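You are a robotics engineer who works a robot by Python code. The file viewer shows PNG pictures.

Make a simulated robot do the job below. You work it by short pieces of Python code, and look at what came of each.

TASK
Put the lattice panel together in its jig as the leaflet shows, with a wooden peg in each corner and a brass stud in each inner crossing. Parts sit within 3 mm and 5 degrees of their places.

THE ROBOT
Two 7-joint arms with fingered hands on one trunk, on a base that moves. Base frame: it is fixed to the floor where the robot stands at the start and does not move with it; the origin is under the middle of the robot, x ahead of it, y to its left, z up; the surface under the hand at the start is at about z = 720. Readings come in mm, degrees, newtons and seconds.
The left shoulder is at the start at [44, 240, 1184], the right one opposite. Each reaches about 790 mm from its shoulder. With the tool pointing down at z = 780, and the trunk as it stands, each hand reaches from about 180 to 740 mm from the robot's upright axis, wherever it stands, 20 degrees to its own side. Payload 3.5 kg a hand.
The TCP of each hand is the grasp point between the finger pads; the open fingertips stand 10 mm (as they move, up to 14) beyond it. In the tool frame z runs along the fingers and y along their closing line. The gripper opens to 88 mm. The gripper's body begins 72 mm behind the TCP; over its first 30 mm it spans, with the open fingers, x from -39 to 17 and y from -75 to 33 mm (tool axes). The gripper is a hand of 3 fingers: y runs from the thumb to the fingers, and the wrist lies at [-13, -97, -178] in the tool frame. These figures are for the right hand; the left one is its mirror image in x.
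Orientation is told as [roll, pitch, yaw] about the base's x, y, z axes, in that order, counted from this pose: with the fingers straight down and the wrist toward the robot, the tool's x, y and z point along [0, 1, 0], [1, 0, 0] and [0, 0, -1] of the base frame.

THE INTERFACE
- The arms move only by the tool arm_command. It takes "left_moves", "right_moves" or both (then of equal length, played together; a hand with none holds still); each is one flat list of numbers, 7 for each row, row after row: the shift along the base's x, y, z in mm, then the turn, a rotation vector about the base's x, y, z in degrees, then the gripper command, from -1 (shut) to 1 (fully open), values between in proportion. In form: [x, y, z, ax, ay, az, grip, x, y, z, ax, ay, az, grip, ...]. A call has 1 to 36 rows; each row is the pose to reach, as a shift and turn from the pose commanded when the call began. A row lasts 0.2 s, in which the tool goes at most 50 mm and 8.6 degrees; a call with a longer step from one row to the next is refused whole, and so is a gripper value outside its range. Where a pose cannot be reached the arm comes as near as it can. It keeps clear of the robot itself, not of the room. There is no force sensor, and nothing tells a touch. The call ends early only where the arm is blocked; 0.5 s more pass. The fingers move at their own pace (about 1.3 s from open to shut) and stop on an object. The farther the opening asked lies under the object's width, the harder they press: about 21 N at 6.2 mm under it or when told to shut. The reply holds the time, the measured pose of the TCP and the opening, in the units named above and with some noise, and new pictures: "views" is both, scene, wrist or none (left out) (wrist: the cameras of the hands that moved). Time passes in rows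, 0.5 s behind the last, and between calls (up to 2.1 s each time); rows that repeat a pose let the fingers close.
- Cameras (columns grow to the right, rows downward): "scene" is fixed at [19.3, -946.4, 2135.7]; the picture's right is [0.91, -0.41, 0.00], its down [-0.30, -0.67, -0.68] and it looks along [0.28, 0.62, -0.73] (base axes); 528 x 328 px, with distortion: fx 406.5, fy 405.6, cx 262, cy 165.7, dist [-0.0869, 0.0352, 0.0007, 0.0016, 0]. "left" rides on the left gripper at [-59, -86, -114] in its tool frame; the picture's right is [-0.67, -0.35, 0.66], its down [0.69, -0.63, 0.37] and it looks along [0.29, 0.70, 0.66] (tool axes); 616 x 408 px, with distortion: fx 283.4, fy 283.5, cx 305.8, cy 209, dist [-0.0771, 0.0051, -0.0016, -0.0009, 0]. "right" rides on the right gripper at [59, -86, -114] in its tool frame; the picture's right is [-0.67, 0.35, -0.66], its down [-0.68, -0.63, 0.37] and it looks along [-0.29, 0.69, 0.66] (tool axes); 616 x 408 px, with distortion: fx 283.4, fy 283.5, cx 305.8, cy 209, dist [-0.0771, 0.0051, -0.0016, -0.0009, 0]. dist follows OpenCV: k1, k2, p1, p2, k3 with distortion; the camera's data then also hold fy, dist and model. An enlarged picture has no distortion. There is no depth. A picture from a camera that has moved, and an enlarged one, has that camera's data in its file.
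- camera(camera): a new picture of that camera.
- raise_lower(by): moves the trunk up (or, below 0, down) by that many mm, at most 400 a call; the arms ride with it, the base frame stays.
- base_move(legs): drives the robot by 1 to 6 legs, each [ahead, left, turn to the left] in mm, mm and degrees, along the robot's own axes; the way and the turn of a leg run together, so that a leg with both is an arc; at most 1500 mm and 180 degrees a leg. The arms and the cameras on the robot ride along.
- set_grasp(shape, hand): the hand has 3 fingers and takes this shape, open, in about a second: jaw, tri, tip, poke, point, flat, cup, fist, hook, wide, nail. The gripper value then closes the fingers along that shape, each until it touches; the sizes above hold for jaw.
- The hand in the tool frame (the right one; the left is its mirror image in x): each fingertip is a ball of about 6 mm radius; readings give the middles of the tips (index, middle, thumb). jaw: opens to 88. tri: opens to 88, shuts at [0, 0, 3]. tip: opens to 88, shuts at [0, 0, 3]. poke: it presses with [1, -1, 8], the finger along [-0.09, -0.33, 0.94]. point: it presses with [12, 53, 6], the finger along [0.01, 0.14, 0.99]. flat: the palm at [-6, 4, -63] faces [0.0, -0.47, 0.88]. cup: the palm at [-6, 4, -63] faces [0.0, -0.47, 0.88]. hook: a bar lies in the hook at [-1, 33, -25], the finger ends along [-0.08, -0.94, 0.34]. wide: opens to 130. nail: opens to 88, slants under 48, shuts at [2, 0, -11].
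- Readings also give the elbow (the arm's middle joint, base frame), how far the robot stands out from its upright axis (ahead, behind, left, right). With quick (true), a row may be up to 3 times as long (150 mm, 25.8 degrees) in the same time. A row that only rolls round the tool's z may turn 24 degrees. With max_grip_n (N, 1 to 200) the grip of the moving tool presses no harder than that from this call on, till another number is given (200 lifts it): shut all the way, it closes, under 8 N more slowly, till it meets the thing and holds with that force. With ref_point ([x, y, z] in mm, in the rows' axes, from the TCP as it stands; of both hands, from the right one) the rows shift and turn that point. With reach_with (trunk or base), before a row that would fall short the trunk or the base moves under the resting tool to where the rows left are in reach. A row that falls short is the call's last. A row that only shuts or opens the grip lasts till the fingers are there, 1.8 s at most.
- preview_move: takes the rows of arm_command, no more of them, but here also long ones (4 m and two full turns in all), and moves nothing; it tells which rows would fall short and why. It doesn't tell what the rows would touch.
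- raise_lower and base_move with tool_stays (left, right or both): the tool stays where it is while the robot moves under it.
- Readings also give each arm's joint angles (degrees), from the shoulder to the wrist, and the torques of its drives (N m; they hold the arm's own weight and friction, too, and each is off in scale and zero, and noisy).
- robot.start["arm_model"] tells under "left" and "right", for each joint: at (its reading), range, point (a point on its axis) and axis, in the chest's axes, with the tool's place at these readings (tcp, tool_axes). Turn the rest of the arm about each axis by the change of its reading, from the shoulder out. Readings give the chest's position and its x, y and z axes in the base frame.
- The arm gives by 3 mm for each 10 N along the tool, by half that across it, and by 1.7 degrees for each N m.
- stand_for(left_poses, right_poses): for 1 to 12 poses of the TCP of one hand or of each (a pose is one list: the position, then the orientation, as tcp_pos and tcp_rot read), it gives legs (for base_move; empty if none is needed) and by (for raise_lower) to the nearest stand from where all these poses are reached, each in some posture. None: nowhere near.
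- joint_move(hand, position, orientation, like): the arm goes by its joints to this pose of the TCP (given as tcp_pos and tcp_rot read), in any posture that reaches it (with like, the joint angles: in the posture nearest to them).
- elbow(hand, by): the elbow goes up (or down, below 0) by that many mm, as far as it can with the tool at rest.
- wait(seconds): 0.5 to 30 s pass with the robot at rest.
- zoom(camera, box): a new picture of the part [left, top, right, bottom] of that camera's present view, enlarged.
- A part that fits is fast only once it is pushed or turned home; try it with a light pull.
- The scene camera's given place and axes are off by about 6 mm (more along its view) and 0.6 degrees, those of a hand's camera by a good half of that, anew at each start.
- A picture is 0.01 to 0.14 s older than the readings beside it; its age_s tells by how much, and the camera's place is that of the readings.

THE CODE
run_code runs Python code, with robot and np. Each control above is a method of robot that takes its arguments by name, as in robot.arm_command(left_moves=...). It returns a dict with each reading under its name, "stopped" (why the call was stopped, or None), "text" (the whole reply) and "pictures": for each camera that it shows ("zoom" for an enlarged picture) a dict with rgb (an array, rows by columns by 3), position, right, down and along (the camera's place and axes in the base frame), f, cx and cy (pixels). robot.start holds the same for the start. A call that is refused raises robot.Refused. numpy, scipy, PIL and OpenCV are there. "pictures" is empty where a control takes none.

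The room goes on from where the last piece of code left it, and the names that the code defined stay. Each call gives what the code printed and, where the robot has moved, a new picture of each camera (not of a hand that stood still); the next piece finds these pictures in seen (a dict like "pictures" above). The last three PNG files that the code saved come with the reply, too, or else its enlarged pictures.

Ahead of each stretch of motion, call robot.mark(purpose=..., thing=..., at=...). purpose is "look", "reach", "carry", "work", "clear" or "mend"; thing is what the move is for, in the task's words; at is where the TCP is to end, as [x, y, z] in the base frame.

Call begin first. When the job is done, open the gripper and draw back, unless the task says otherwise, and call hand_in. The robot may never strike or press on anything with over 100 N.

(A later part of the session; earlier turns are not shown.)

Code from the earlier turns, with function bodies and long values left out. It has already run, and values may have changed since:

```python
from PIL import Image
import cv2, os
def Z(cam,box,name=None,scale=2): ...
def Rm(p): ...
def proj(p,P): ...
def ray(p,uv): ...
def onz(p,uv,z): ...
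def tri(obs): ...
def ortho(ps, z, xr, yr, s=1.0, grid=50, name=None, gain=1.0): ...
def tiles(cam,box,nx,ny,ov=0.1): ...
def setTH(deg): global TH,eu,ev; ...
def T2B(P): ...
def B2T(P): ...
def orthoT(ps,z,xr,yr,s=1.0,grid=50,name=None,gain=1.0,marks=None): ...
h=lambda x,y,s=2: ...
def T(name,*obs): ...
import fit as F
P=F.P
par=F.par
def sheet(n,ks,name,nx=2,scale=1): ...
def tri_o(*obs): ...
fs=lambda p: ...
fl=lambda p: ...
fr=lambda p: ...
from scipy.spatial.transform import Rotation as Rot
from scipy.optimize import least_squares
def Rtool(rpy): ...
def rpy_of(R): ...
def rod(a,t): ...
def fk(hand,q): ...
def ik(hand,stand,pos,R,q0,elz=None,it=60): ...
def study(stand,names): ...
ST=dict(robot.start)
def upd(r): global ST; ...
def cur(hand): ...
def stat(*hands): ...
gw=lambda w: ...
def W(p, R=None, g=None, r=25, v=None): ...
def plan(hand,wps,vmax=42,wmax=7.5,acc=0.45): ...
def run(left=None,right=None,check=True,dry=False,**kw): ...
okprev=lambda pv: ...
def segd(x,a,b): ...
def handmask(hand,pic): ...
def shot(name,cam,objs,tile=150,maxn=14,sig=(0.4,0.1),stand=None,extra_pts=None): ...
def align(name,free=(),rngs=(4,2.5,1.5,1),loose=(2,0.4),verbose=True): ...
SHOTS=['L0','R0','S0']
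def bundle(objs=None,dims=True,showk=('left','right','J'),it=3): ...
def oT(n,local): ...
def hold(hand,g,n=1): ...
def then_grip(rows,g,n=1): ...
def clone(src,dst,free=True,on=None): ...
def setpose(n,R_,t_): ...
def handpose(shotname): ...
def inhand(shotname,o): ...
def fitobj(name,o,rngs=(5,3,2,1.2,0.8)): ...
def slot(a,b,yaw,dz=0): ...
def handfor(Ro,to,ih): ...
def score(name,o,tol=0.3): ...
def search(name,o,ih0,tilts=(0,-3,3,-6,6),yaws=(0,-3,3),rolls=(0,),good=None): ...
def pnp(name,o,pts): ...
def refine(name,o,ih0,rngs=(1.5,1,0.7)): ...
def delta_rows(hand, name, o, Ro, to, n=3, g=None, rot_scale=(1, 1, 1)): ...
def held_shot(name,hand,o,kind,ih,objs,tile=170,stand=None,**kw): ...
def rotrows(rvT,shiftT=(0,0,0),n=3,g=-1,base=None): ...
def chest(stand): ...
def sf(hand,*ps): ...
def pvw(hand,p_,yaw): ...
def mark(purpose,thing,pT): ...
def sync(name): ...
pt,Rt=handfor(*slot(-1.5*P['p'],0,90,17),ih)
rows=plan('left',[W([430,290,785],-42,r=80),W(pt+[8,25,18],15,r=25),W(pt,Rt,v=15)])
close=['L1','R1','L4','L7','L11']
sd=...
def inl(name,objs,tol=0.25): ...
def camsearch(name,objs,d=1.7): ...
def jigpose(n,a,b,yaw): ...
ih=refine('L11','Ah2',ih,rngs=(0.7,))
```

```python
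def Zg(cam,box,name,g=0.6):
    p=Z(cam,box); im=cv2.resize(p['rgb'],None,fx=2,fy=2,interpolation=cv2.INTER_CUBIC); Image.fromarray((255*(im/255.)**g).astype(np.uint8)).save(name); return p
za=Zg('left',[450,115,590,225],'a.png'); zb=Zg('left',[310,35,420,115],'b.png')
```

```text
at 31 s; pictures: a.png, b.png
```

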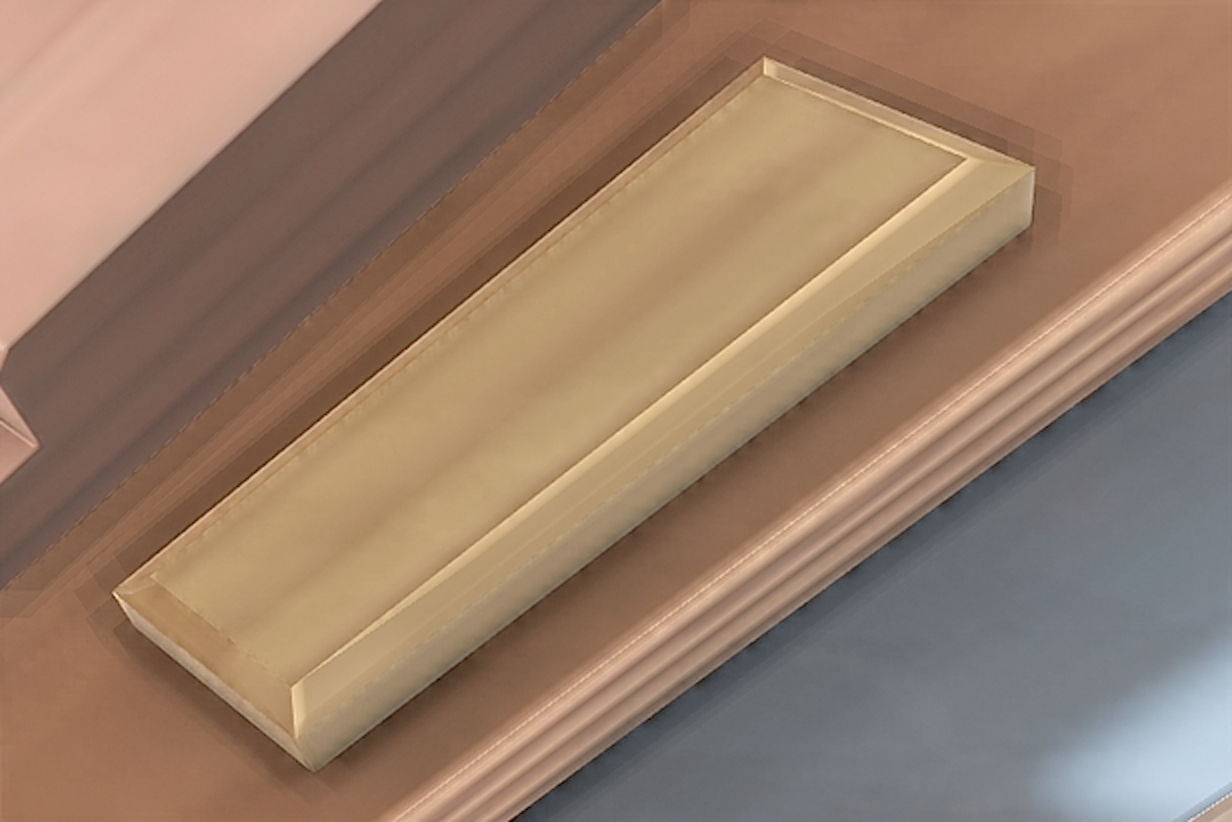

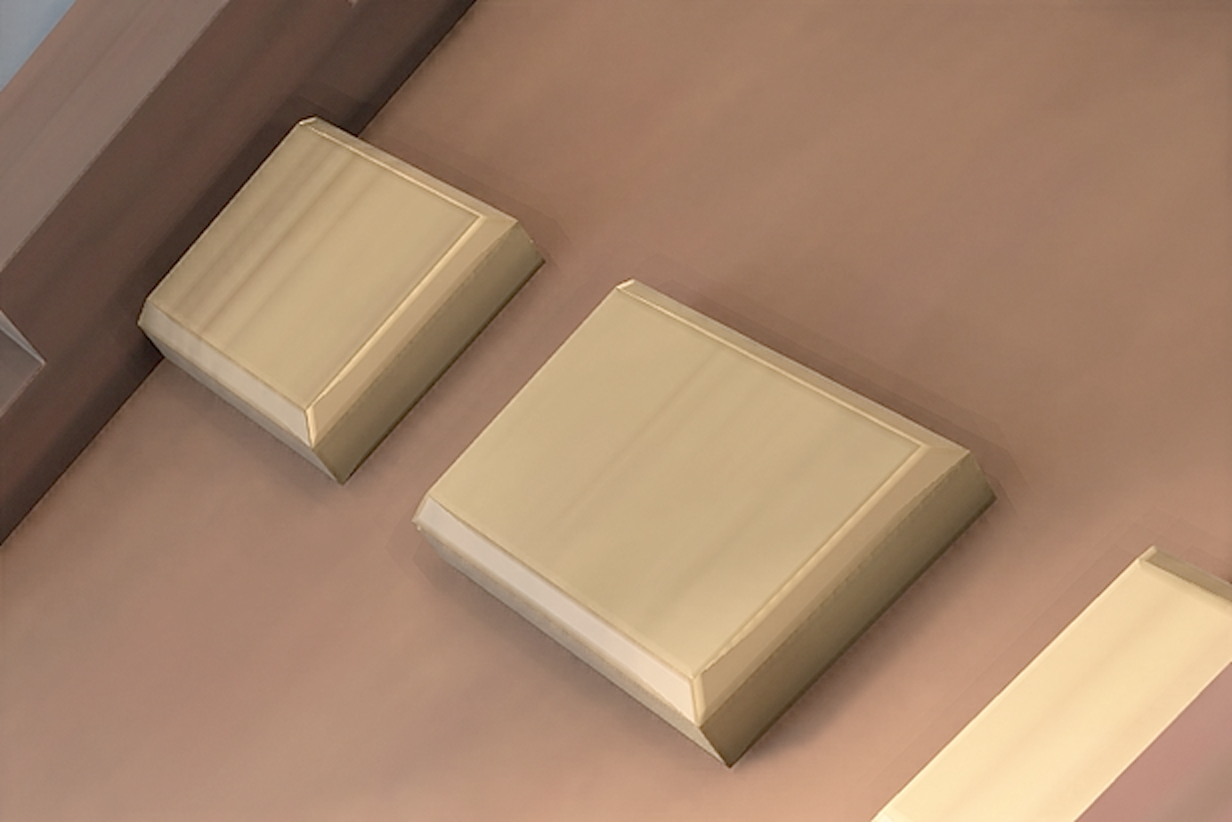

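```python
def pts_model(Q):
    p,wD,wL,cl,hb,c,cz,tb=[Q[k] for k in('p','wD','wL','jcl','hb','jc','jcz','tb')]
    a1=-(1.5*p+wD/2+cl); a0=a1-Q['jf']; b0=-Q['jb2']-Q['jl']; b1=-Q['jb2']+Q['jl']; zt=tb+hb; zc=zt-cz
    L=[(za,(113,596),(a1,b1,zc)),(za,(152,577),(a1-c,b1-c,zt)),(za,(292,687),(a0+c,b1-c,zt)),(za,(297,738),(a0,b1,zc)),(za,(314,770),(a0,b1,tb)),(za,(764,58),(a1,b0,zc)),(za,(765,75),(a1-c,b0+c,zt)),(za,(968,157),(a0+c,b0+c,zt)),(za,(1034,168),(a0,b0,zc)),(za,(1032,222),(a0,b0,tb))]
    b0=-Q['jb']-Q['jw']; b1=-Q['jb']+Q['jw']; a0=-(p/2-wL/2-cl); a1=-a0
    L+=[(zb,(413,522),(a1,b1,zc)),(zb,(428,495),(a1-c,b1-c,zt)),(zb,(693,680),(a0+c,b1-c,zt)),(zb,(697,727),(a0,b1,zc)),(zb,(729,767),(a0,b1,tb)),(zb,(922,445),(a0+c,b0+c,zt)),(zb,(970,451),(a0,b0,zc)),(zb,(997,495),(a0,b0,tb)),(zb,(631,280),(a1,b0,zc)),(zb,(616,288),(a1-c,b0+c,zt))]
    a0=p/2+wL/2+cl; a1=1.5*p-wD/2-cl
    L+=[(zb,(138,323),(a1,b1,zc)),(zb,(306,408),(a0+c,b1-c,zt)),(zb,(311,448),(a0,b1,zc)),(zb,(342,484),(a0,b1,tb)),(zb,(480,216),(a0+c,b0+c,zt)),(zb,(516,220),(a0,b0,zc)),(zb,(545,261),(a0,b0,tb)),(zb,(314,117),(a1,b0,zc))]
    return L
ks=F.keys('L11')+['hb','jc','jcz','jcl','jf','jw','jb','jl']
def f(x):
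    Q=dict(P); Q.update(zip(ks,x)); C,R_=F.campose(Q,'L11'); Rj,tj=F.opose(Q,'J')
    r=[proj(dict(z_,position=C,right=R_[0],down=R_[1],along=R_[2]),(Rj@np.array(X)+tj)[None])[0]-np.array(h(*uv)) for z_,uv,X in pts_model(Q)]
    return np.r_[np.concatenate(r),x[:3]/2,x[3:6]/0.1]
s=least_squares(f,[P[k] for k in ks]); print(dict(zip(ks,s.x.round(2)))); print(s.fun.round(1))
```

```text
{'L11.tx': np.float64(0.7), 'L11.ty': np.float64(1.08), 'L11.tz': np.float64(-1.78), 'L11.rx': np.float64(-0.04), 'L11.ry': np.float64(0.04), 'L11.rz': np.float64(0.06), 'hb': np.float64(7.05), 'jc': np.float64(2.0), 'jcz': np.float64(1.98), 'jcl': np.float64(0.58), 'jf': np.float64(16.43), 'jw': np.float64(13.01), 'jb': np.float64(102.82), 'jl': np.float64(25.17)}
[ 0.8 -1.6 -0.2  0.4  0.3  0.8 -0.1  0.9 -0.9 -0.9  0.5  0.4 -0.   0.6  0.1  1.7  0.6  0.5 -0.5 -2.4 -0.8 -1.  -1.  -0.8 -0.4 -0.8  0.7 -0.8  0.3  0.3 -0.8
 -0.4 -0.5 -0.7 -0.2  1.4  1.  -0.5 -0.2 -0.6 -0.2  0.4  0.1  1.   0.4  0.3  0.   1.1 -0.3  0.2  0.6  0.   0.3  0.4  0.8  0.4  0.4  0.5 -0.9 -0.4  0.4  0.6]
at 31 s; pictures: none, as the robot has not moved
```

```python
P.update(dict(zip(ks[:6],map(float,s.x[:6]))))
par('hb',7,0.01); par('jc',2,0.01); par('jcz',2,0.01); par('jcl',0.6,0.01)
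fitobj('L11','Ah2',rngs=(2,1.2,0.8))
for it_ in range(3):
    for n in SHOTS: F.measure(n,1.0 if it_<2 else 0.7)
    sd=bundle(showk=())
sd=bundle(showk=('left','right','J','Bj','Ah2','dims'))
for n in SHOTS:
    if n[0]!='S': 
        hd=F.SH[n]['cam']; C,R_=F.campose(P,n); print(n,B2T(np.array([P[k] for k in F.keys(n)[:3]])@R_),(B2T(np.array([P[k] for k in F.keys(n)[3:]])@R_)*10).round(0),end=' | ')
ih=refine('L11','Ah2',ih,rngs=(0.7,))
sheet('L11',range(6),'a.png')
```

```text
L11 J:584/0.18 Bj:262/0.18 Ah2:326/0.06
Ah2.u=319.42(0.06)  Ah2.v=49.99(0.04)  Ah2.a=91.68(0.03)  Ah2.z=16.20(0.05)  Ah2.rx=0.65(0.17)  Ah2.ry=1.08(0.03)
left.tx=0.77(0.98)  left.ty=-0.68(0.82)  left.tz=-0.96(0.98)  left.rx=-0.05(0.09)  left.ry=0.18(0.07)  left.rz=-0.21(0.09)
right.tx=-2.78(1.10)  right.ty=-5.26(0.79)  right.tz=-0.50(1.20)  right.rx=-0.37(0.12)  right.ry=-0.16(0.11)  right.rz=-0.29(0.12)
J.u=429.04(0.51)  J.v=50.97(0.58)  J.a=0.21(0.10)
Bj.u=533.92(0.50)  Bj.v=51.23(0.47)  Bj.a=89.97(0.12)
Ah2.u=320.70(0.54)  Ah2.v=50.49(0.73)  Ah2.a=91.75(0.11)  Ah2.z=15.22(0.10)  Ah2.rx=0.56(0.18)  Ah2.ry=1.10(0.04)
z0=720.63(1.34)  p=69.98(0.05)  wD=29.82(0.03)  wL=19.94(0.03)  H=19.83(0.03)  ncl=0.37(0.02)  nc=1.43(0.03)  rh=4.32(0.02)  tb=12.47(0.04)  Ba=142.19(0.10)  Bb=177.77(0.12)  jb=102.86(0.07)  jw=12.97(0.02)  jf=16.44(0.03)  jl=25.04(0.04)  jL=125.33(0.11)  Ka=44.95(0.06)  Kb=114.83(0.10)  Kh=21.88(0.07)  jb2=104.88(0.07)
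L0 [0.2 0.4 0.1] [1. 1. 0.] | R0 [-0.5  0.1 -0.1] [-1.  1. -1.] | L1 [1.  0.4 1.1] [-0.  2. -0.] | R1 [0.6 0.1 0.1] [ 1. -0.  1.] | L2 [ 0.4  0.3 -0.7] [0. 1. 0.] | L8 [-0.8 -0.7 -0.2] [-2. -0. -2.] | L4 [ 0.  -0.6  0.3] [1. 1. 0.] | L7 [-0.4 -0.2 -0.5] [-1. -1.  2.] | L11 [-0.7 -0.  -0.2] [ 0. -0. -0.] | L11 J:616/0.19 Bj:262/0.09 Ah2:326/0.06
Ah2.u=320.82(0.08)  Ah2.v=50.45(0.08)  Ah2.a=91.75(0.03)  Ah2.z=14.91(0.08)  Ah2.rx=0.50(0.17)  Ah2.ry=1.12(0.04)  L11.tx=0.59(0.13)  L11.ty=0.59(0.08)  L11.tz=-0.12(0.05)  L11.rx=0.08(0.02)  L11.ry=-0.04(0.03)  L11.rz=-0.00(0.01)
in hand [ 1.1 -2.2 10.8] [ 0.   0.  -0.1]
at 31 s; pictures: a.png
```

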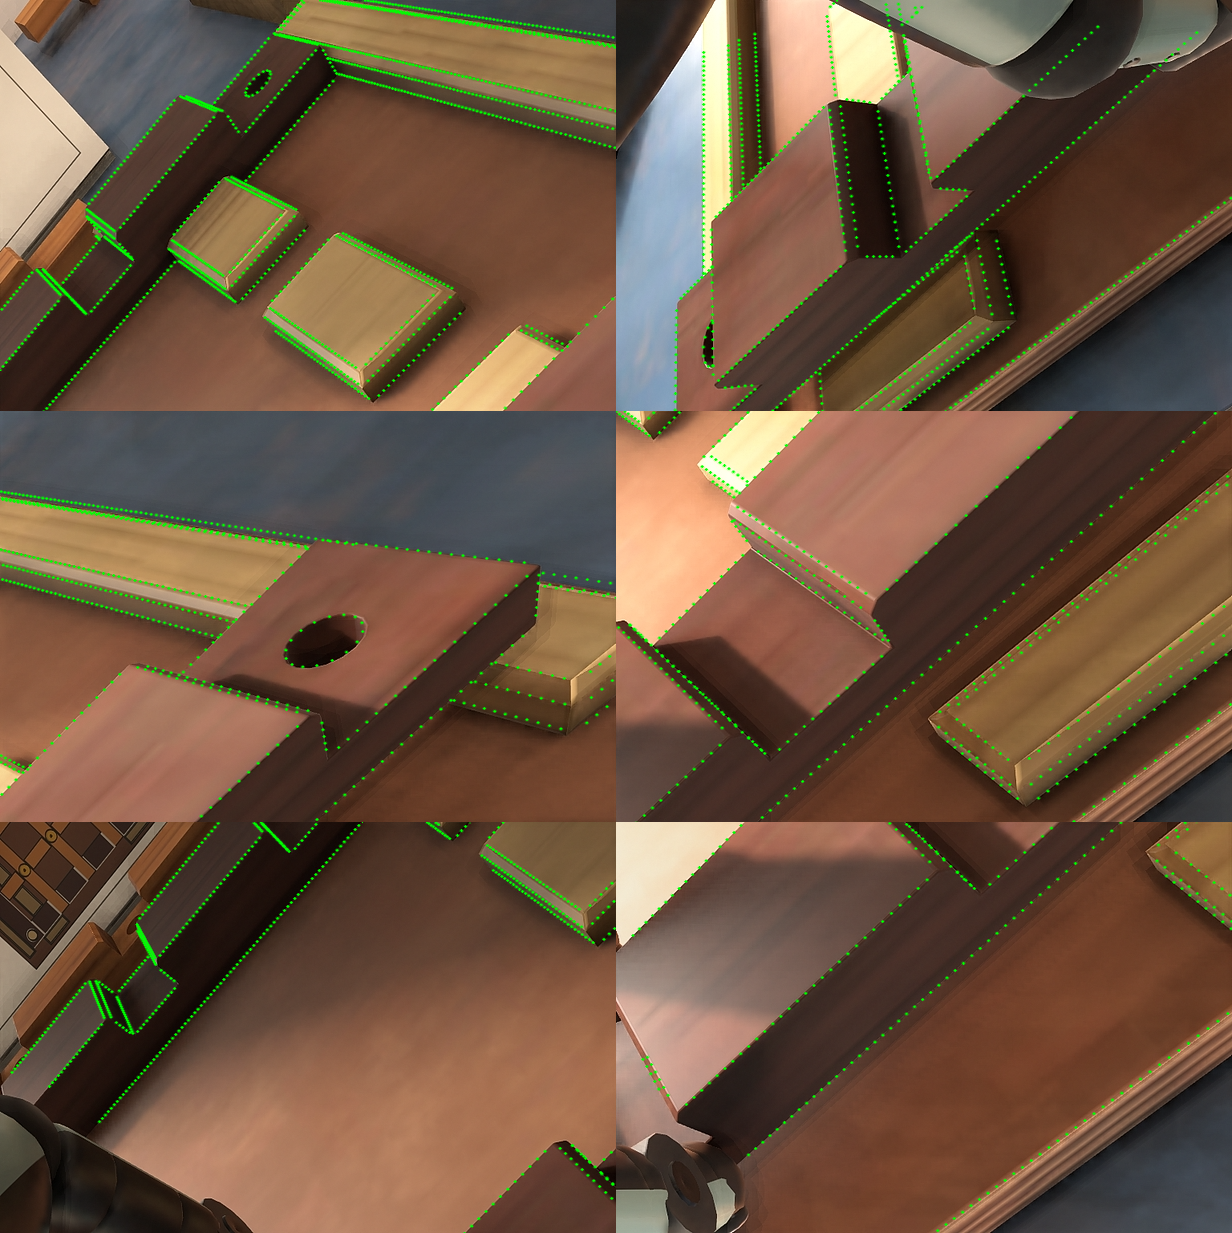

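```python
def place_rows(hand,name,o,a,b,yaw,dz1,dz2,n1=3,n2=4,rot_scale=(0,1,1)):
    r1=delta_rows(hand,name,o,*slot(a,b,yaw,dz1),n=n1,rot_scale=rot_scale)
    # keep sinking smoothly through both parts
    z_end=r1[-1,2]-(dz1-dz2); N=n1+n2; rows=np.r_[r1,np.repeat(r1[-1:],n2,0)]
    rows[:n1,2]+= r1[-1,2]*(np.arange(1,n1+1)/n1)**1.3-r1[-1,2]*(0.5-0.5*np.cos(np.pi*np.arange(1,n1+1)/n1))
    rows[n1:,2]=r1[-1,2]+(z_end-r1[-1,2])*np.arange(1,n2+1)/n2
    return rows
rows=place_rows('left','L11','Ah2',-105+0.3,0,90,9.5,-1.2); print(rows)
r=run(left=rows); stat('left')
def held_shot(name,hand,o,kind,ih,objs,tile=170,stand=None,**kw):
    F.addobj(o,kind,0,0,0,on='jig',free=True); p_,R_=cur(hand); setpose(o,R_@ih[0],p_+R_@ih[1])
    shot(name,hand,objs+[o],tile=tile,stand=stand)
    for rng in (2.5,1.5):
        F.measure(name,rng); F.SH[name]['obs'].pop(o,None); F.solve([name],F.keys(name),k=2,it=2,extra=False)
    camsearch(name,objs)
    ih2=search(name,o,ih,**kw); sheet(name,range(min(6,len(F.SH[name]['pics']))),'a.png'); rel(o); return ih2
def rel(o):
    Rj,tj=F.opose(P,'J'); R_,t_=F.opose(P,o); d=Rj.T@(t_-tj)-[0,0,P['tb']]; e=Rot.from_matrix(Rj.T@R_).as_euler('xyz',degrees=True)
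    print(o,'in jig: a %.2f b %.2f dz %.2f | roll %.2f tilt %.2f yaw %.2f'%(*d,*e)); return d,e
ih=held_shot('L12','left','Ah3','LD',ih,['J','Bj'],tilts=(0,2,-2),yaws=(0,-2,2))
```

```text
[[  0.8   0.3  -1.3   0.3   0.1  -0.4  -1. ]
 [  2.5   0.8  -3.2   0.8   0.3  -1.2  -1. ]
 [  3.3   1.1  -5.4   1.    0.4  -1.5  -1. ]
 [  3.3   1.1  -8.1   1.    0.4  -1.5  -1. ]
 [  3.3   1.1 -10.8   1.    0.4  -1.5  -1. ]
 [  3.3   1.1 -13.5   1.    0.4  -1.5  -1. ]
 [  3.3   1.1 -16.1   1.    0.4  -1.5  -1. ]]
left T [327.9  48.6 742.4] rot [-0.4, -0.3, 19.9] w 20.7 tips [[-3.5, 17.2, 3.5], [10.4, 17.5, 3.3], [-0.4, -18.6, 2.2]] q [-16.1, 13.0, -34.0, 128.7, -1.7, -93.8, 78.9] elbow [ 54.4 289.5 883.2] tq [0.25, -0.88, 0.14, 5.58, -0.35, -0.16, -0.07]
t 32.7 chest [6.3, 0.9, 1171.2] base [-2.2, -1.1, 0.2]
cam [(453, (-1.7, 0, 0)), (423, (0, 0, 0)), (419, (1.7, 0, 0)), (323, (0, 0, 1.7)), (322, (-1.7, -1.7, 0))]
[(273.0, (0, 0, 0)), (273.0, (0, 2, 0)), (270.0, (0, 2, -2)), (263.0, (0, 0, -2)), (178.0, (0, 0, 2)), (166.0, (0, -2, 2))]
L12 J:628/0.18 Bj:249/0.09 Ah3:254/0.06
Ah3.u=324.54(0.09)  Ah3.v=51.15(0.07)  Ah3.a=90.35(0.04)  Ah3.z=-0.96(0.07)  Ah3.rx=0.47(0.18)  Ah3.ry=-0.11(0.04)  L12.tx=1.20(0.12)  L12.ty=0.88(0.08)  L12.tz=0.04(0.05)  L12.rx=0.14(0.02)  L12.ry=-0.16(0.02)  L12.rz=-0.05(0.01)
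in hand [ 2.7 -3.   9.4] [0.  0.1 0. ]
Ah3 in jig: a -104.49 b 0.56 dz -0.96 | roll 0.47 tilt -0.11 yaw 90.14
at 33 s; pictures: scene, left, a.png
```

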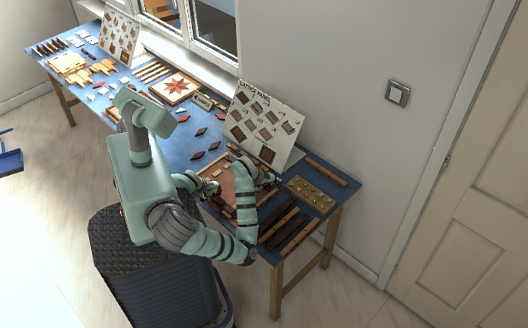

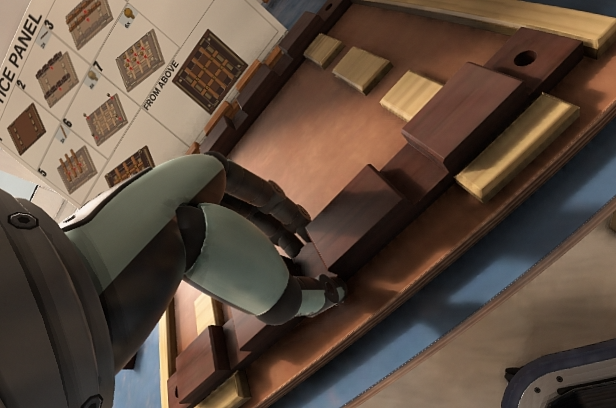

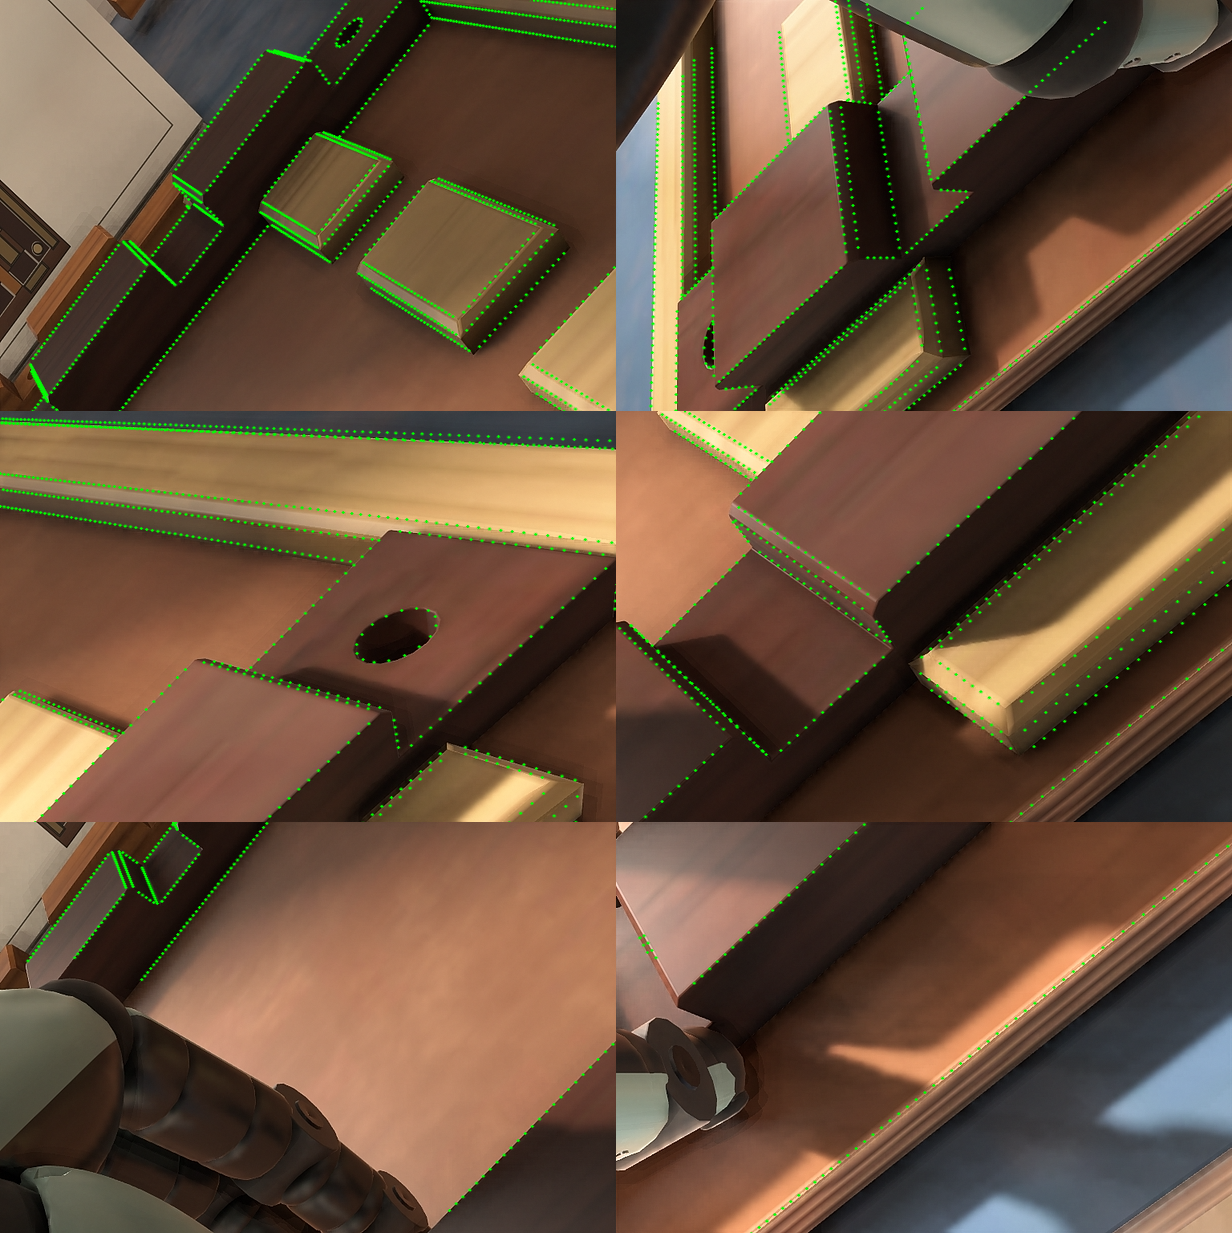

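```python
s=open('fit.py').read().replace("E.extend(ring(V,4)+ring(W,4)+ring(V,0))","E.extend(ring(V,4)+ring(W,4))").replace("S.append(V); E+=ring(V,4)\n","S.append(V)\n")
open('fit.py','w').write(s); i0=s.index('def g_jig'); i1=s.index('def g_bar'); exec(s[i0:i1],F.__dict__); F.GEO['jig']=F.g_jig
par('tb',12,0.01)
F.addobj('Aj','LD',0,0,0,on='jig',s=(1000,1000,1000)); jigpose('Aj',-104.7,0.3,90.1)
for k in ('u','v','a'): F.PR['Aj.'+k]=(P['Aj.'+k],2)
for it_ in range(3):
    for n in SHOTS: F.measure(n,1.0 if it_<2 else 0.7)
    sd=bundle(showk=())
sd=bundle(showk=('left','right','J','Bj','C','dims')); rel('Bj')
p0=B2T(cur('left')[0]); mark('clear','second dark long rail',p0+[0,0,40])
run(left=hold('left',gw(42)),check=False)
gp=oT('C',[0,0,0]); mark('reach','first light long slat',gp+[0,0,9.7])
r=run(left=plan('left',[W(p0+[0,0,50],r=30,v=25),W([gp[0]-25,gp[1]-5,795],21,gw(33),r=30),W([gp[0],gp[1],762],21+P['C.a']-90,gw(33),v=20)]))
stat('left')
shot('L13','left',['J','C','Bj'],tile=170); align('L13'); SHOTS.append('L13')
sd=bundle(showk=('left','J','C','L13')); print(P['z0']); sheet('L13',range(4),'a.png')
Z('scene',[205,125,293,180],'b.png');
```

```text
left.tx=0.28(0.98)  left.ty=-0.50(0.82)  left.tz=-0.28(0.98)  left.rx=-0.03(0.09)  left.ry=0.17(0.07)  left.rz=-0.22(0.09)
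right.tx=-2.97(1.10)  right.ty=-6.04(0.79)  right.tz=-0.52(1.20)  right.rx=-0.39(0.12)  right.ry=-0.14(0.11)  right.rz=-0.28(0.12)
J.u=429.99(0.51)  J.v=51.43(0.58)  J.a=0.16(0.10)
Bj.u=534.75(0.50)  Bj.v=51.80(0.47)  Bj.a=89.96(0.12)
C.u=604.69(0.43)  C.v=119.46(0.40)  C.a=91.05(0.10)
z0=720.75(1.34)  p=70.01(0.05)  wD=29.85(0.03)  wL=19.96(0.03)  H=19.78(0.03)  ncl=0.37(0.02)  nc=1.43(0.03)  rh=4.33(0.02)  Ba=146.00(5.00)  Bb=181.00(5.00)  jb=102.81(0.07)  jw=12.98(0.02)  jf=16.53(0.03)  jl=25.03(0.04)  jL=125.49(0.11)  Ka=44.98(0.06)  Kb=114.90(0.10)  Kh=21.87(0.07)  jb2=104.86(0.07)
Bj in jig: a 104.77 b 0.07 dz 0.00 | roll 0.00 tilt 0.00 yaw 89.80
left T [603.2 120.4 763.1] rot [0.3, 0.1, 22.1] w 34.0 tips [[-4.5, 23.3, 2.4], [9.5, 22.9, 2.9], [0.7, -23.2, 2.8]] q [18.7, 25.1, -6.6, 94.7, 29.9, -86.2, 61.8] elbow [260.3 280.5 906.2] tq [8.67, 4.04, 2.35, 4.74, -0.15, 0.14, -0.03]
t 37.7 chest [7.3, 1.3, 1170.8] base [-2.2, -1.1, 0.2]
L13 J:37/0.50 C:322/0.07 Bj:146/0.09
left.tx=-0.24(0.96)  left.ty=-0.02(0.78)  left.tz=-0.40(0.97)  left.rx=0.02(0.08)  left.ry=0.20(0.06)  left.rz=-0.15(0.08)
J.u=430.02(0.50)  J.v=51.76(0.56)  J.a=0.08(0.10)
C.u=604.82(0.42)  C.v=119.56(0.39)  C.a=90.97(0.10)
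L13.tx=-0.60(0.30)  L13.ty=0.89(0.35)  L13.tz=-0.28(0.27)  L13.rx=-0.02(0.08)  L13.ry=0.03(0.07)  L13.rz=0.09(0.06)
720.9943666931024
at 38 s; pictures: scene, left, a.png, b.png
```

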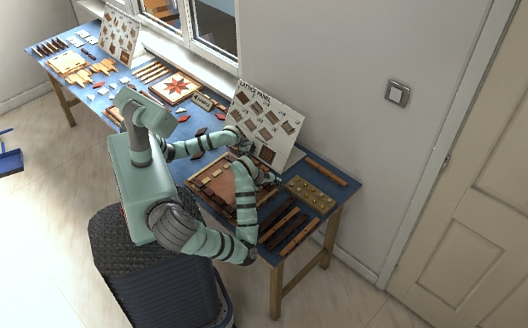

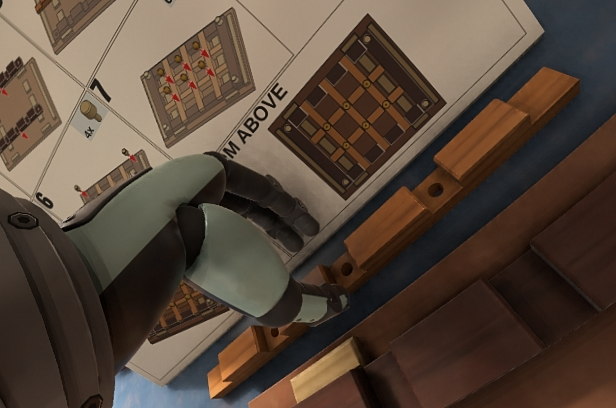

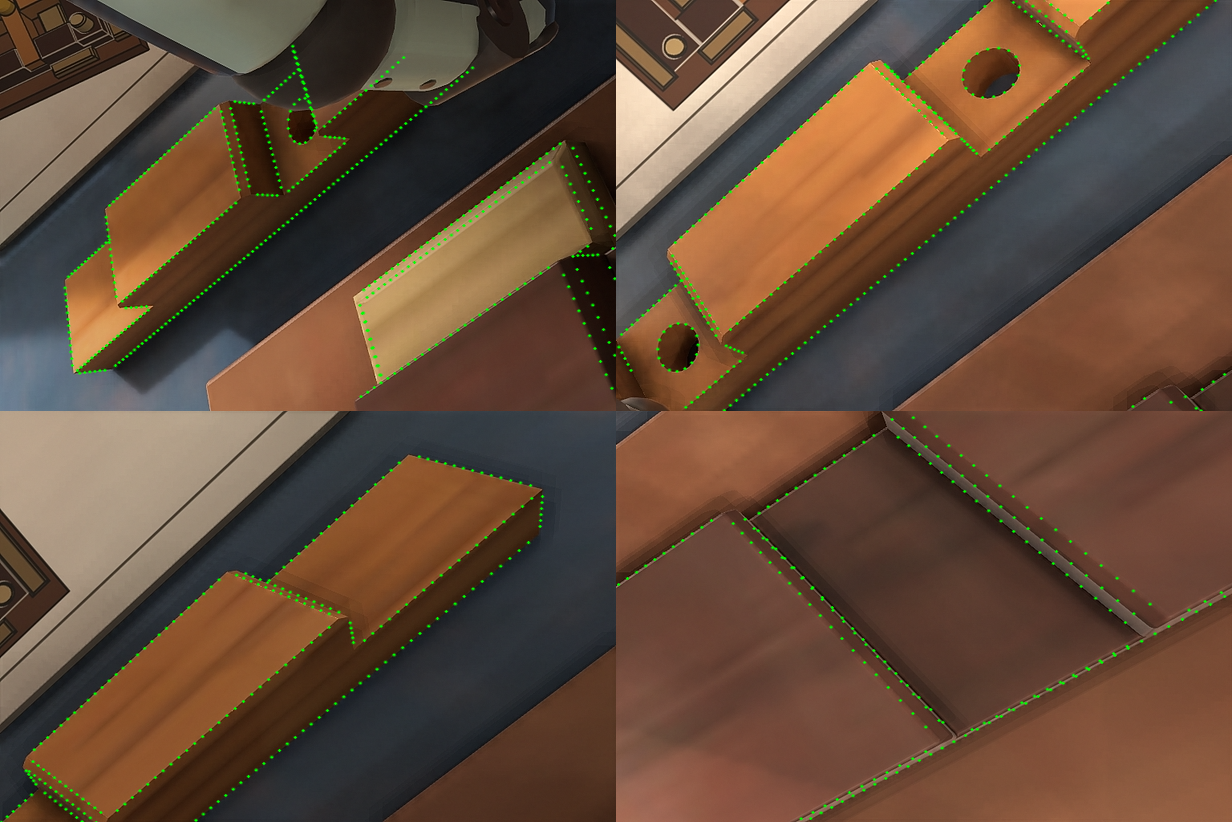

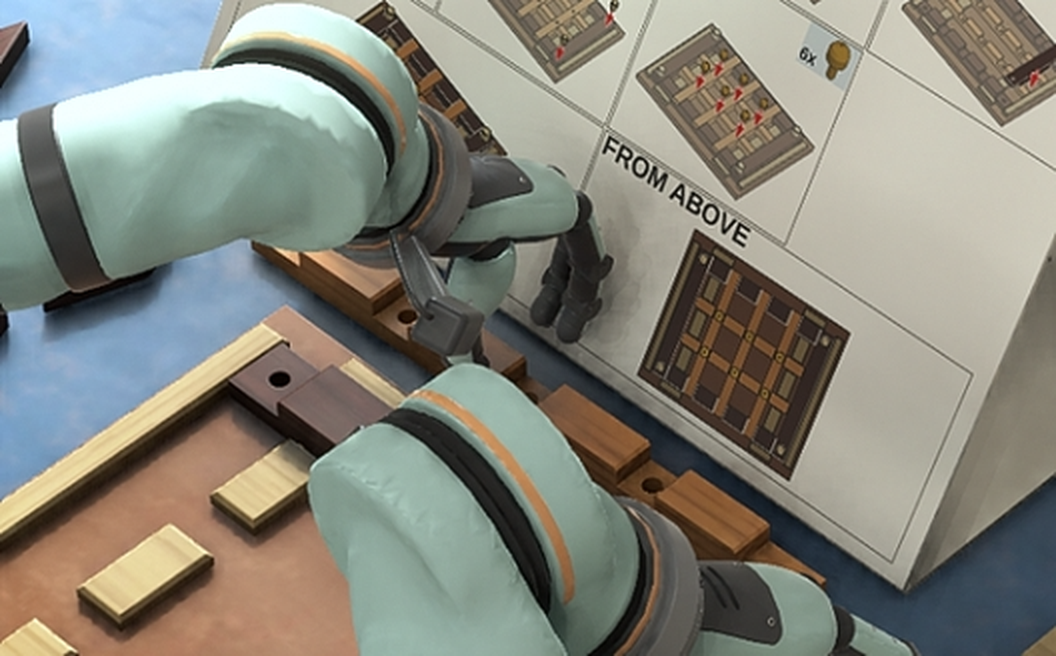

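```python
par('Ba',142.5,0.01);par('Bb',177.8,0.01)
fu=F.fixpic(F.SH['L13']['full'],'left')
print('leaflet foot',B2T(onz(fu,(165,387),721)),B2T(onz(fu,(543,30),721)))
ps=fs(Z('scene',[205,125,293,180]))
def onv(p,uv,v):
    d=B2T(ray(p,uv)); c=B2T(p['position']); return c+d*(v-c[1])/d[1]
p0=B2T(cur('left')[0])
for uv in [(570,342),(590,320),(603,305),(614,265),(600,225),(594,205)]:
    print(uv,onv(ps,h(*uv),p0[1]-5)-p0)
for tp in ST['left_fingertips']: print(proj(ps,(cur('left')[0]+cur('left')[1]@tp)[None])*2)
```

```text
leaflet foot [638.7 363.6 721. ] [644.  -63.5 721. ]
(570, 342) [ 22.8  -5.  -11.8]
(590, 320) [34.4 -5.  -7.5]
(603, 305) [41.9 -5.  -4.3]
(614, 265) [48.7 -5.  13.7]
(600, 225) [41.4 -5.  41.2]
(594, 205) [38.4 -5.  54.3]
[[568.4 323.5]]
[[543.  308.1]]
[[478. 378.]]
at 38 s; pictures: 277_zoom.png
```

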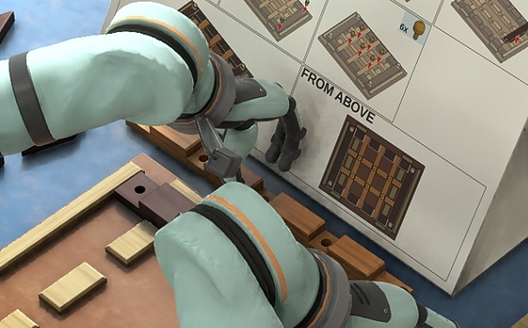

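```python
sync('L13'); gp=oT('C',[0,0.7,9.5]); print(gp)
rows=plan('left',[W(gp+[0,0,18],21+P['C.a']-90,gw(28),r=8),W(gp,v=8)])
r=run(left=then_grip(rows,-1)); stat('left')
clone('C','Cg'); shot('L14','left',['J','Bj','Cg'],tile=200); F.SH['L14']['objs']=['Cg']; fitobj('L14','Cg',rngs=(3,2,1.2,0.8))
ih=inhand('L14','Cg'); print(ih[0].round(3).tolist(),ih[1])
Z('left',[230,170,410,330],'a.png');
```

```text
[604.1 119.5 730.5]
left T [606.2 116.5 729.9] rot [-0.2, -0.1, 22.1] w 15.9 tips [[-5.3, 12.3, 3.0], [9.5, 13.1, 2.8], [0.1, -15.3, 2.1]] q [18.5, 24.5, -8.8, 89.0, 25.8, -78.2, 60.9] elbow [257.5 279.7 904.1] tq [7.14, 3.94, 2.04, 4.04, -0.29, 0.14, 0.0]
t 39.9 chest [6.9, 1.1, 1170.7] base [-2.2, -1.1, 0.2]
L14 Cg:216/0.19
Cg.u=604.07(0.11)  Cg.v=118.05(0.05)  Cg.a=90.93(0.05)  Cg.z=-1.45(0.08)  Cg.rx=0.08(0.37)  Cg.ry=0.03(0.05)
[[1.0, 0.003, -0.003], [0.003, -1.0, 0.003], [-0.003, -0.003, -1.0]] [ 1.6 -2.1 10.3]
at 40 s; pictures: scene, left, a.png
```

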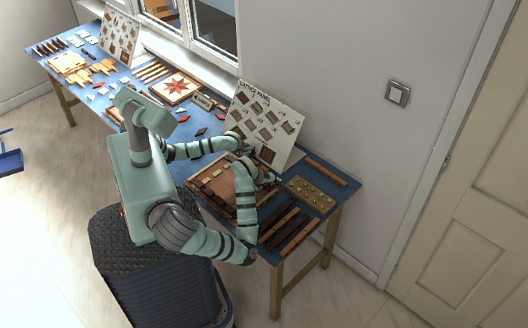

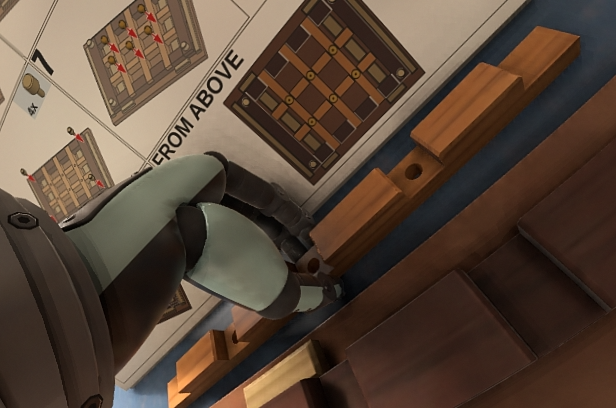

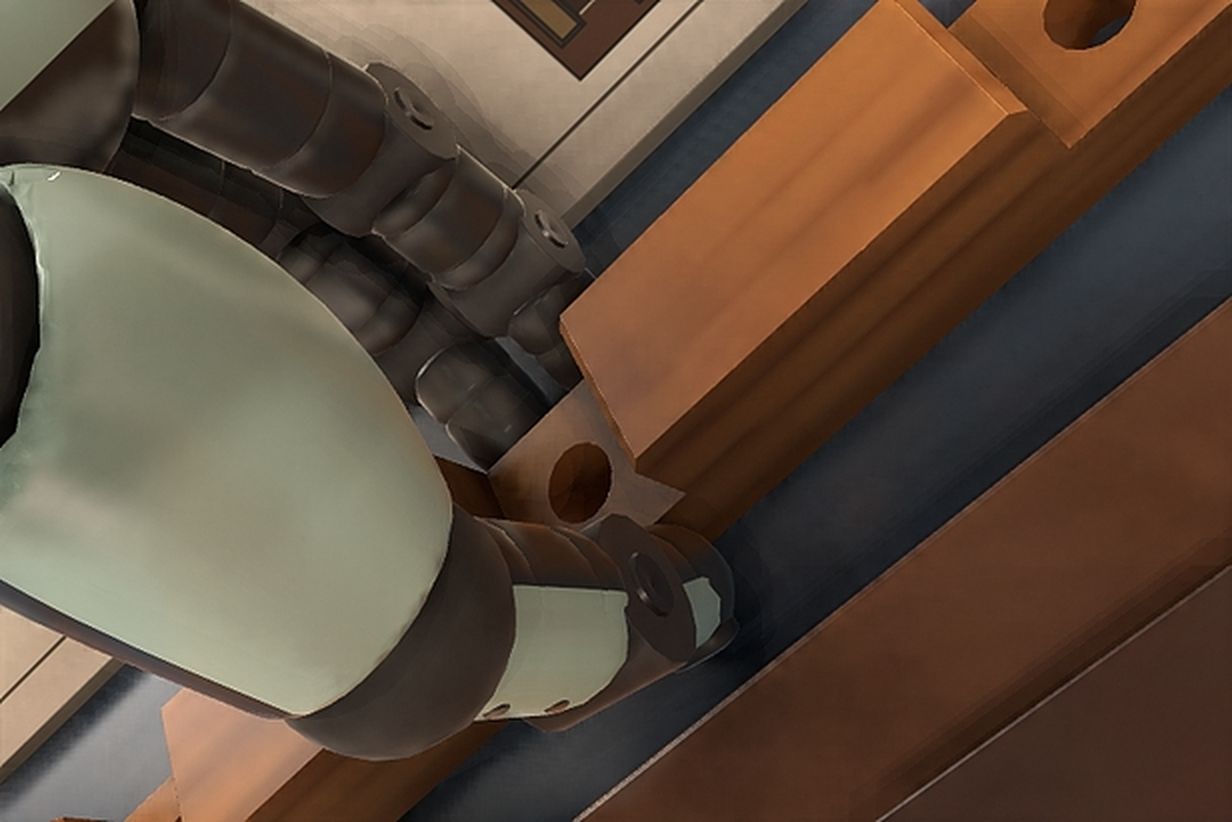

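```python
pe_,_=handfor(*slot(-35,0,90,0),ih); mark('carry','first light long slat',pe_)
pt,Rt=handfor(*slot(-35,0,90,15),ih); p0=B2T(cur('left')[0])
rows=plan('left',[W(p0+[0,0,55],r=22,v=18),W(pt+[0,0,30],Rt,r=25),W(pt,v=14)])
r=run(left=rows); stat('left')
ih=held_shot('L15','left','Ch','LL',ih,['J','Bj','Aj'],tilts=(0,2,-2),yaws=(0,-2,2,-4,4))
```

```text
left T [397.7  51.  757.7] rot [-0.2, -0.5, 21.3] w 13.2 tips [[-4.9, 12.3, 2.5], [8.5, 11.7, 3.0], [-0.1, -13.7, 2.9]] q [-5.1, 13.8, -26.0, 125.0, 10.2, -99.9, 78.5] elbow [114.4 275.7 877.2] tq [3.26, 0.14, 0.7, 5.28, -0.2, 0.13, -0.05]
t 42.8 chest [6.2, 0.4, 1170.0] base [-2.2, -1.1, 0.2]
cam [(321, (1.7, 1.7, 0)), (302, (0, 1.7, 0)), (283, (0, 0, 0)), (281, (-1.7, 1.7, 0)), (257, (1.7, 0, 0))]
[(272.0, (0, 2, 0)), (272.0, (0, 2, -2)), (268.0, (0, 0, -2)), (261.0, (0, 0, 0)), (261.0, (0, -2, 0)), (261.0, (0, -2, 2))]
L15 J:338/0.15 Bj:245/0.15 Aj:83/0.20 Ch:283/0.03
Ch.u=394.89(0.09)  Ch.v=53.23(0.06)  Ch.a=90.73(0.04)  Ch.z=15.45(0.09)  Ch.rx=-0.12(0.21)  Ch.ry=-0.05(0.05)  L15.tx=-1.01(0.13)  L15.ty=1.43(0.09)  L15.tz=0.22(0.05)  L15.rx=-0.06(0.02)  L15.ry=-0.13(0.03)  L15.rz=-0.05(0.02)
in hand [ 0.3 -2.5  9.4] [ 0.3  0.  -0.5]
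Ch in jig: a -35.12 b 1.52 dz 15.45 | roll -0.12 tilt -0.05 yaw 90.64
at 43 s; pictures: scene, left, a.png
```

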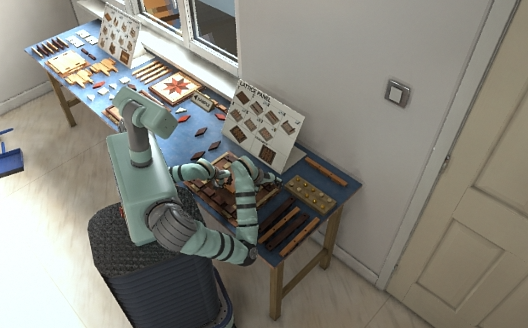

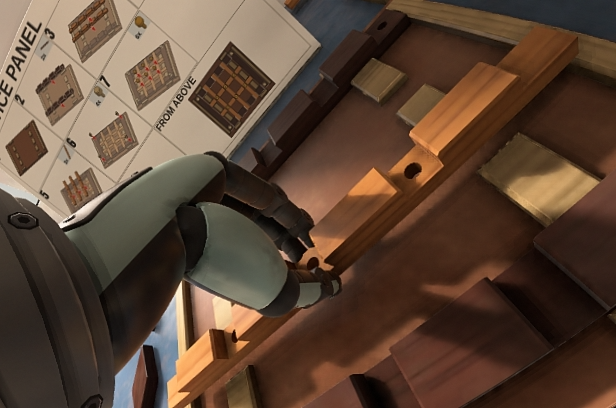

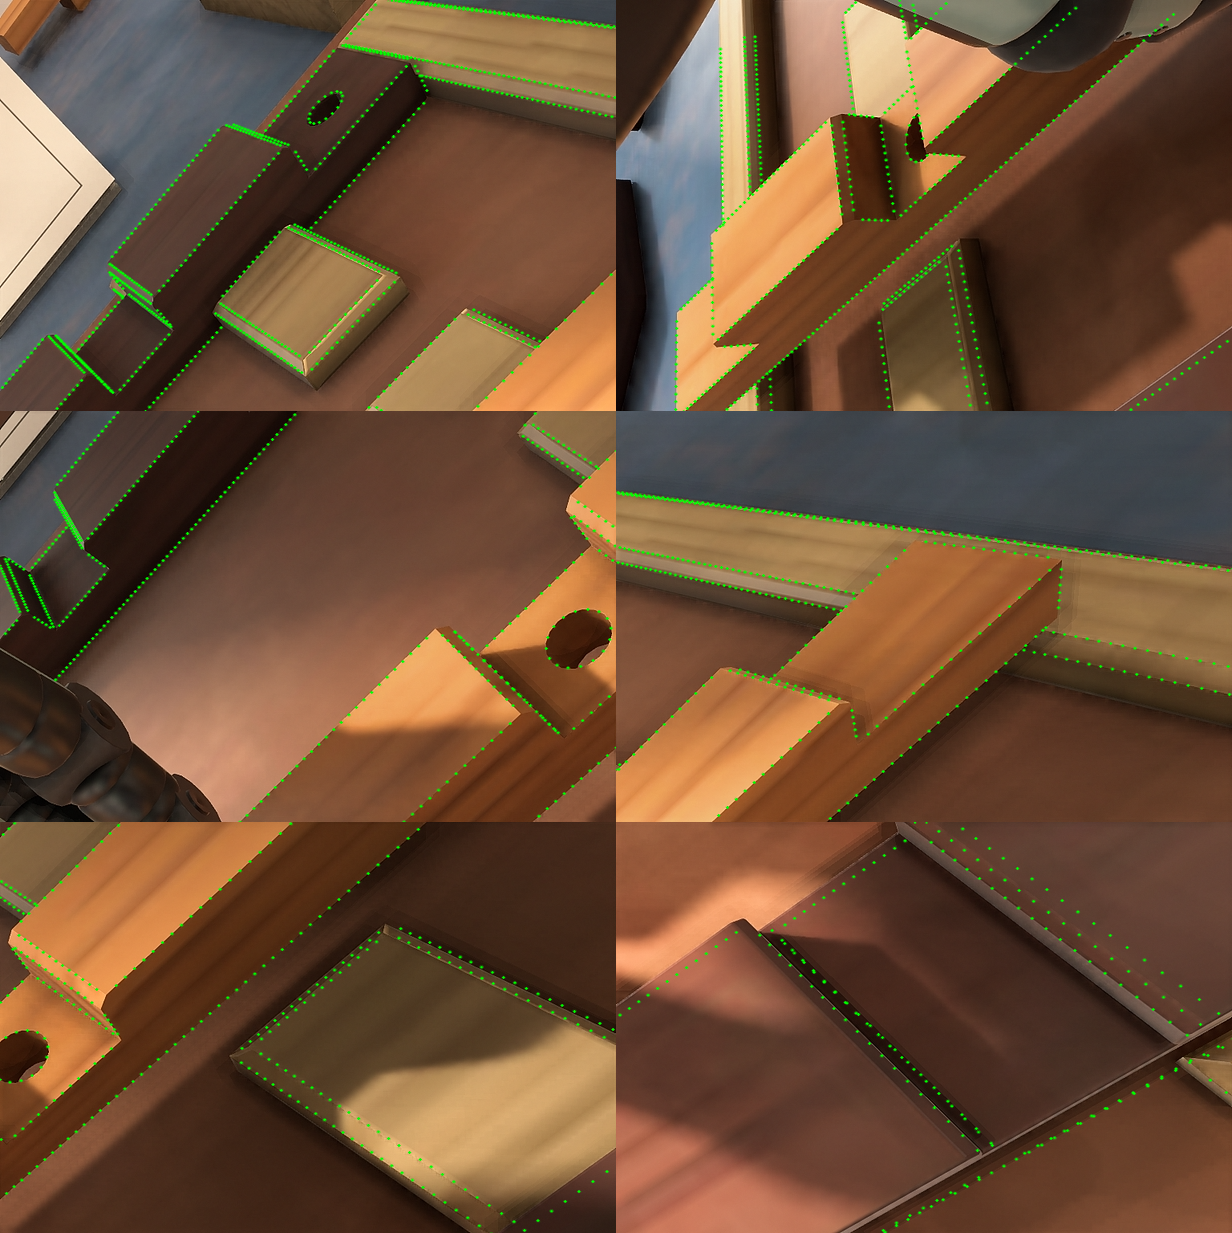

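```python
s=open('fit.py').read()
s=s.replace("""    o=OBJ[n]; z=P['z0']""","""    o=OBJ[n]
    if o.get('rel'):
        Rj,tj=opose(P,o['rel']); zz=P['tb'] if o['rel']=='J' else P['Kh']
        return Rj@Rot.from_euler('xyz',[P[n+'.rx'],P[n+'.ry'],P[n+'.a']],degrees=True).as_matrix(),tj+Rj@np.array([P[n+'.u'],P[n+'.v'],zz+P[n+'.z']])
    z=P['z0']""")
s=s.replace("W2={pre:world(Q,pre,cache)[0]}; C2={}","W2={o:world(Q,o,cache)[0] for o in objs if o==pre or OBJ[o].get('rel')==pre}; C2={}")
open('fit.py','w').write(s)
exec(s[s.index('def opose'):s.index('def world')],F.__dict__); exec(s[s.index('def solve'):s.index('def keys')],F.__dict__)
def placed(n,kind,a,b,yaw,s=(0.4,0.4,0.2)):
    F.addobj(n,kind,a,b,yaw,on='jig',s=s); F.OBJ[n]['rel']='J'
placed('Bj','LD',105,0,90); placed('Aj','LD',-105,0,90); P['Bj.a']=89.8
camsearch('L15',['J','Bj','Aj'],d=1.2)
for rng in (2,1.2,0.8):
    F.measure('L15',rng); sd=F.solve(['L15'],F.keys('L15','Ch','Aj'),k=1.5,it=3)
F.show(sd,F.keys('L15','Aj')); rel('Ch'); ih=inhand('L15','Ch')
sheet('L15',range(6),'a.png')
```

```text
cam [(325, (0, 0, 0)), (321, (0, 0, 1.2)), (318, (1.2, 0, 0)), (310, (-1.2, 0, 0)), (288, (0, -1.2, 0))]
Aj.u=-104.63(0.10)  Aj.v=0.36(0.09)  Aj.a=90.36(0.06)  L15.tx=-0.84(0.14)  L15.ty=1.00(0.11)  L15.tz=-0.15(0.08)  L15.rx=-0.15(0.02)  L15.ry=-0.24(0.03)  L15.rz=0.03(0.02)
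Ch in jig: a -35.24 b 1.42 dz 15.90 | roll -0.11 tilt -0.21 yaw 90.69
at 43 s; pictures: a.png
```

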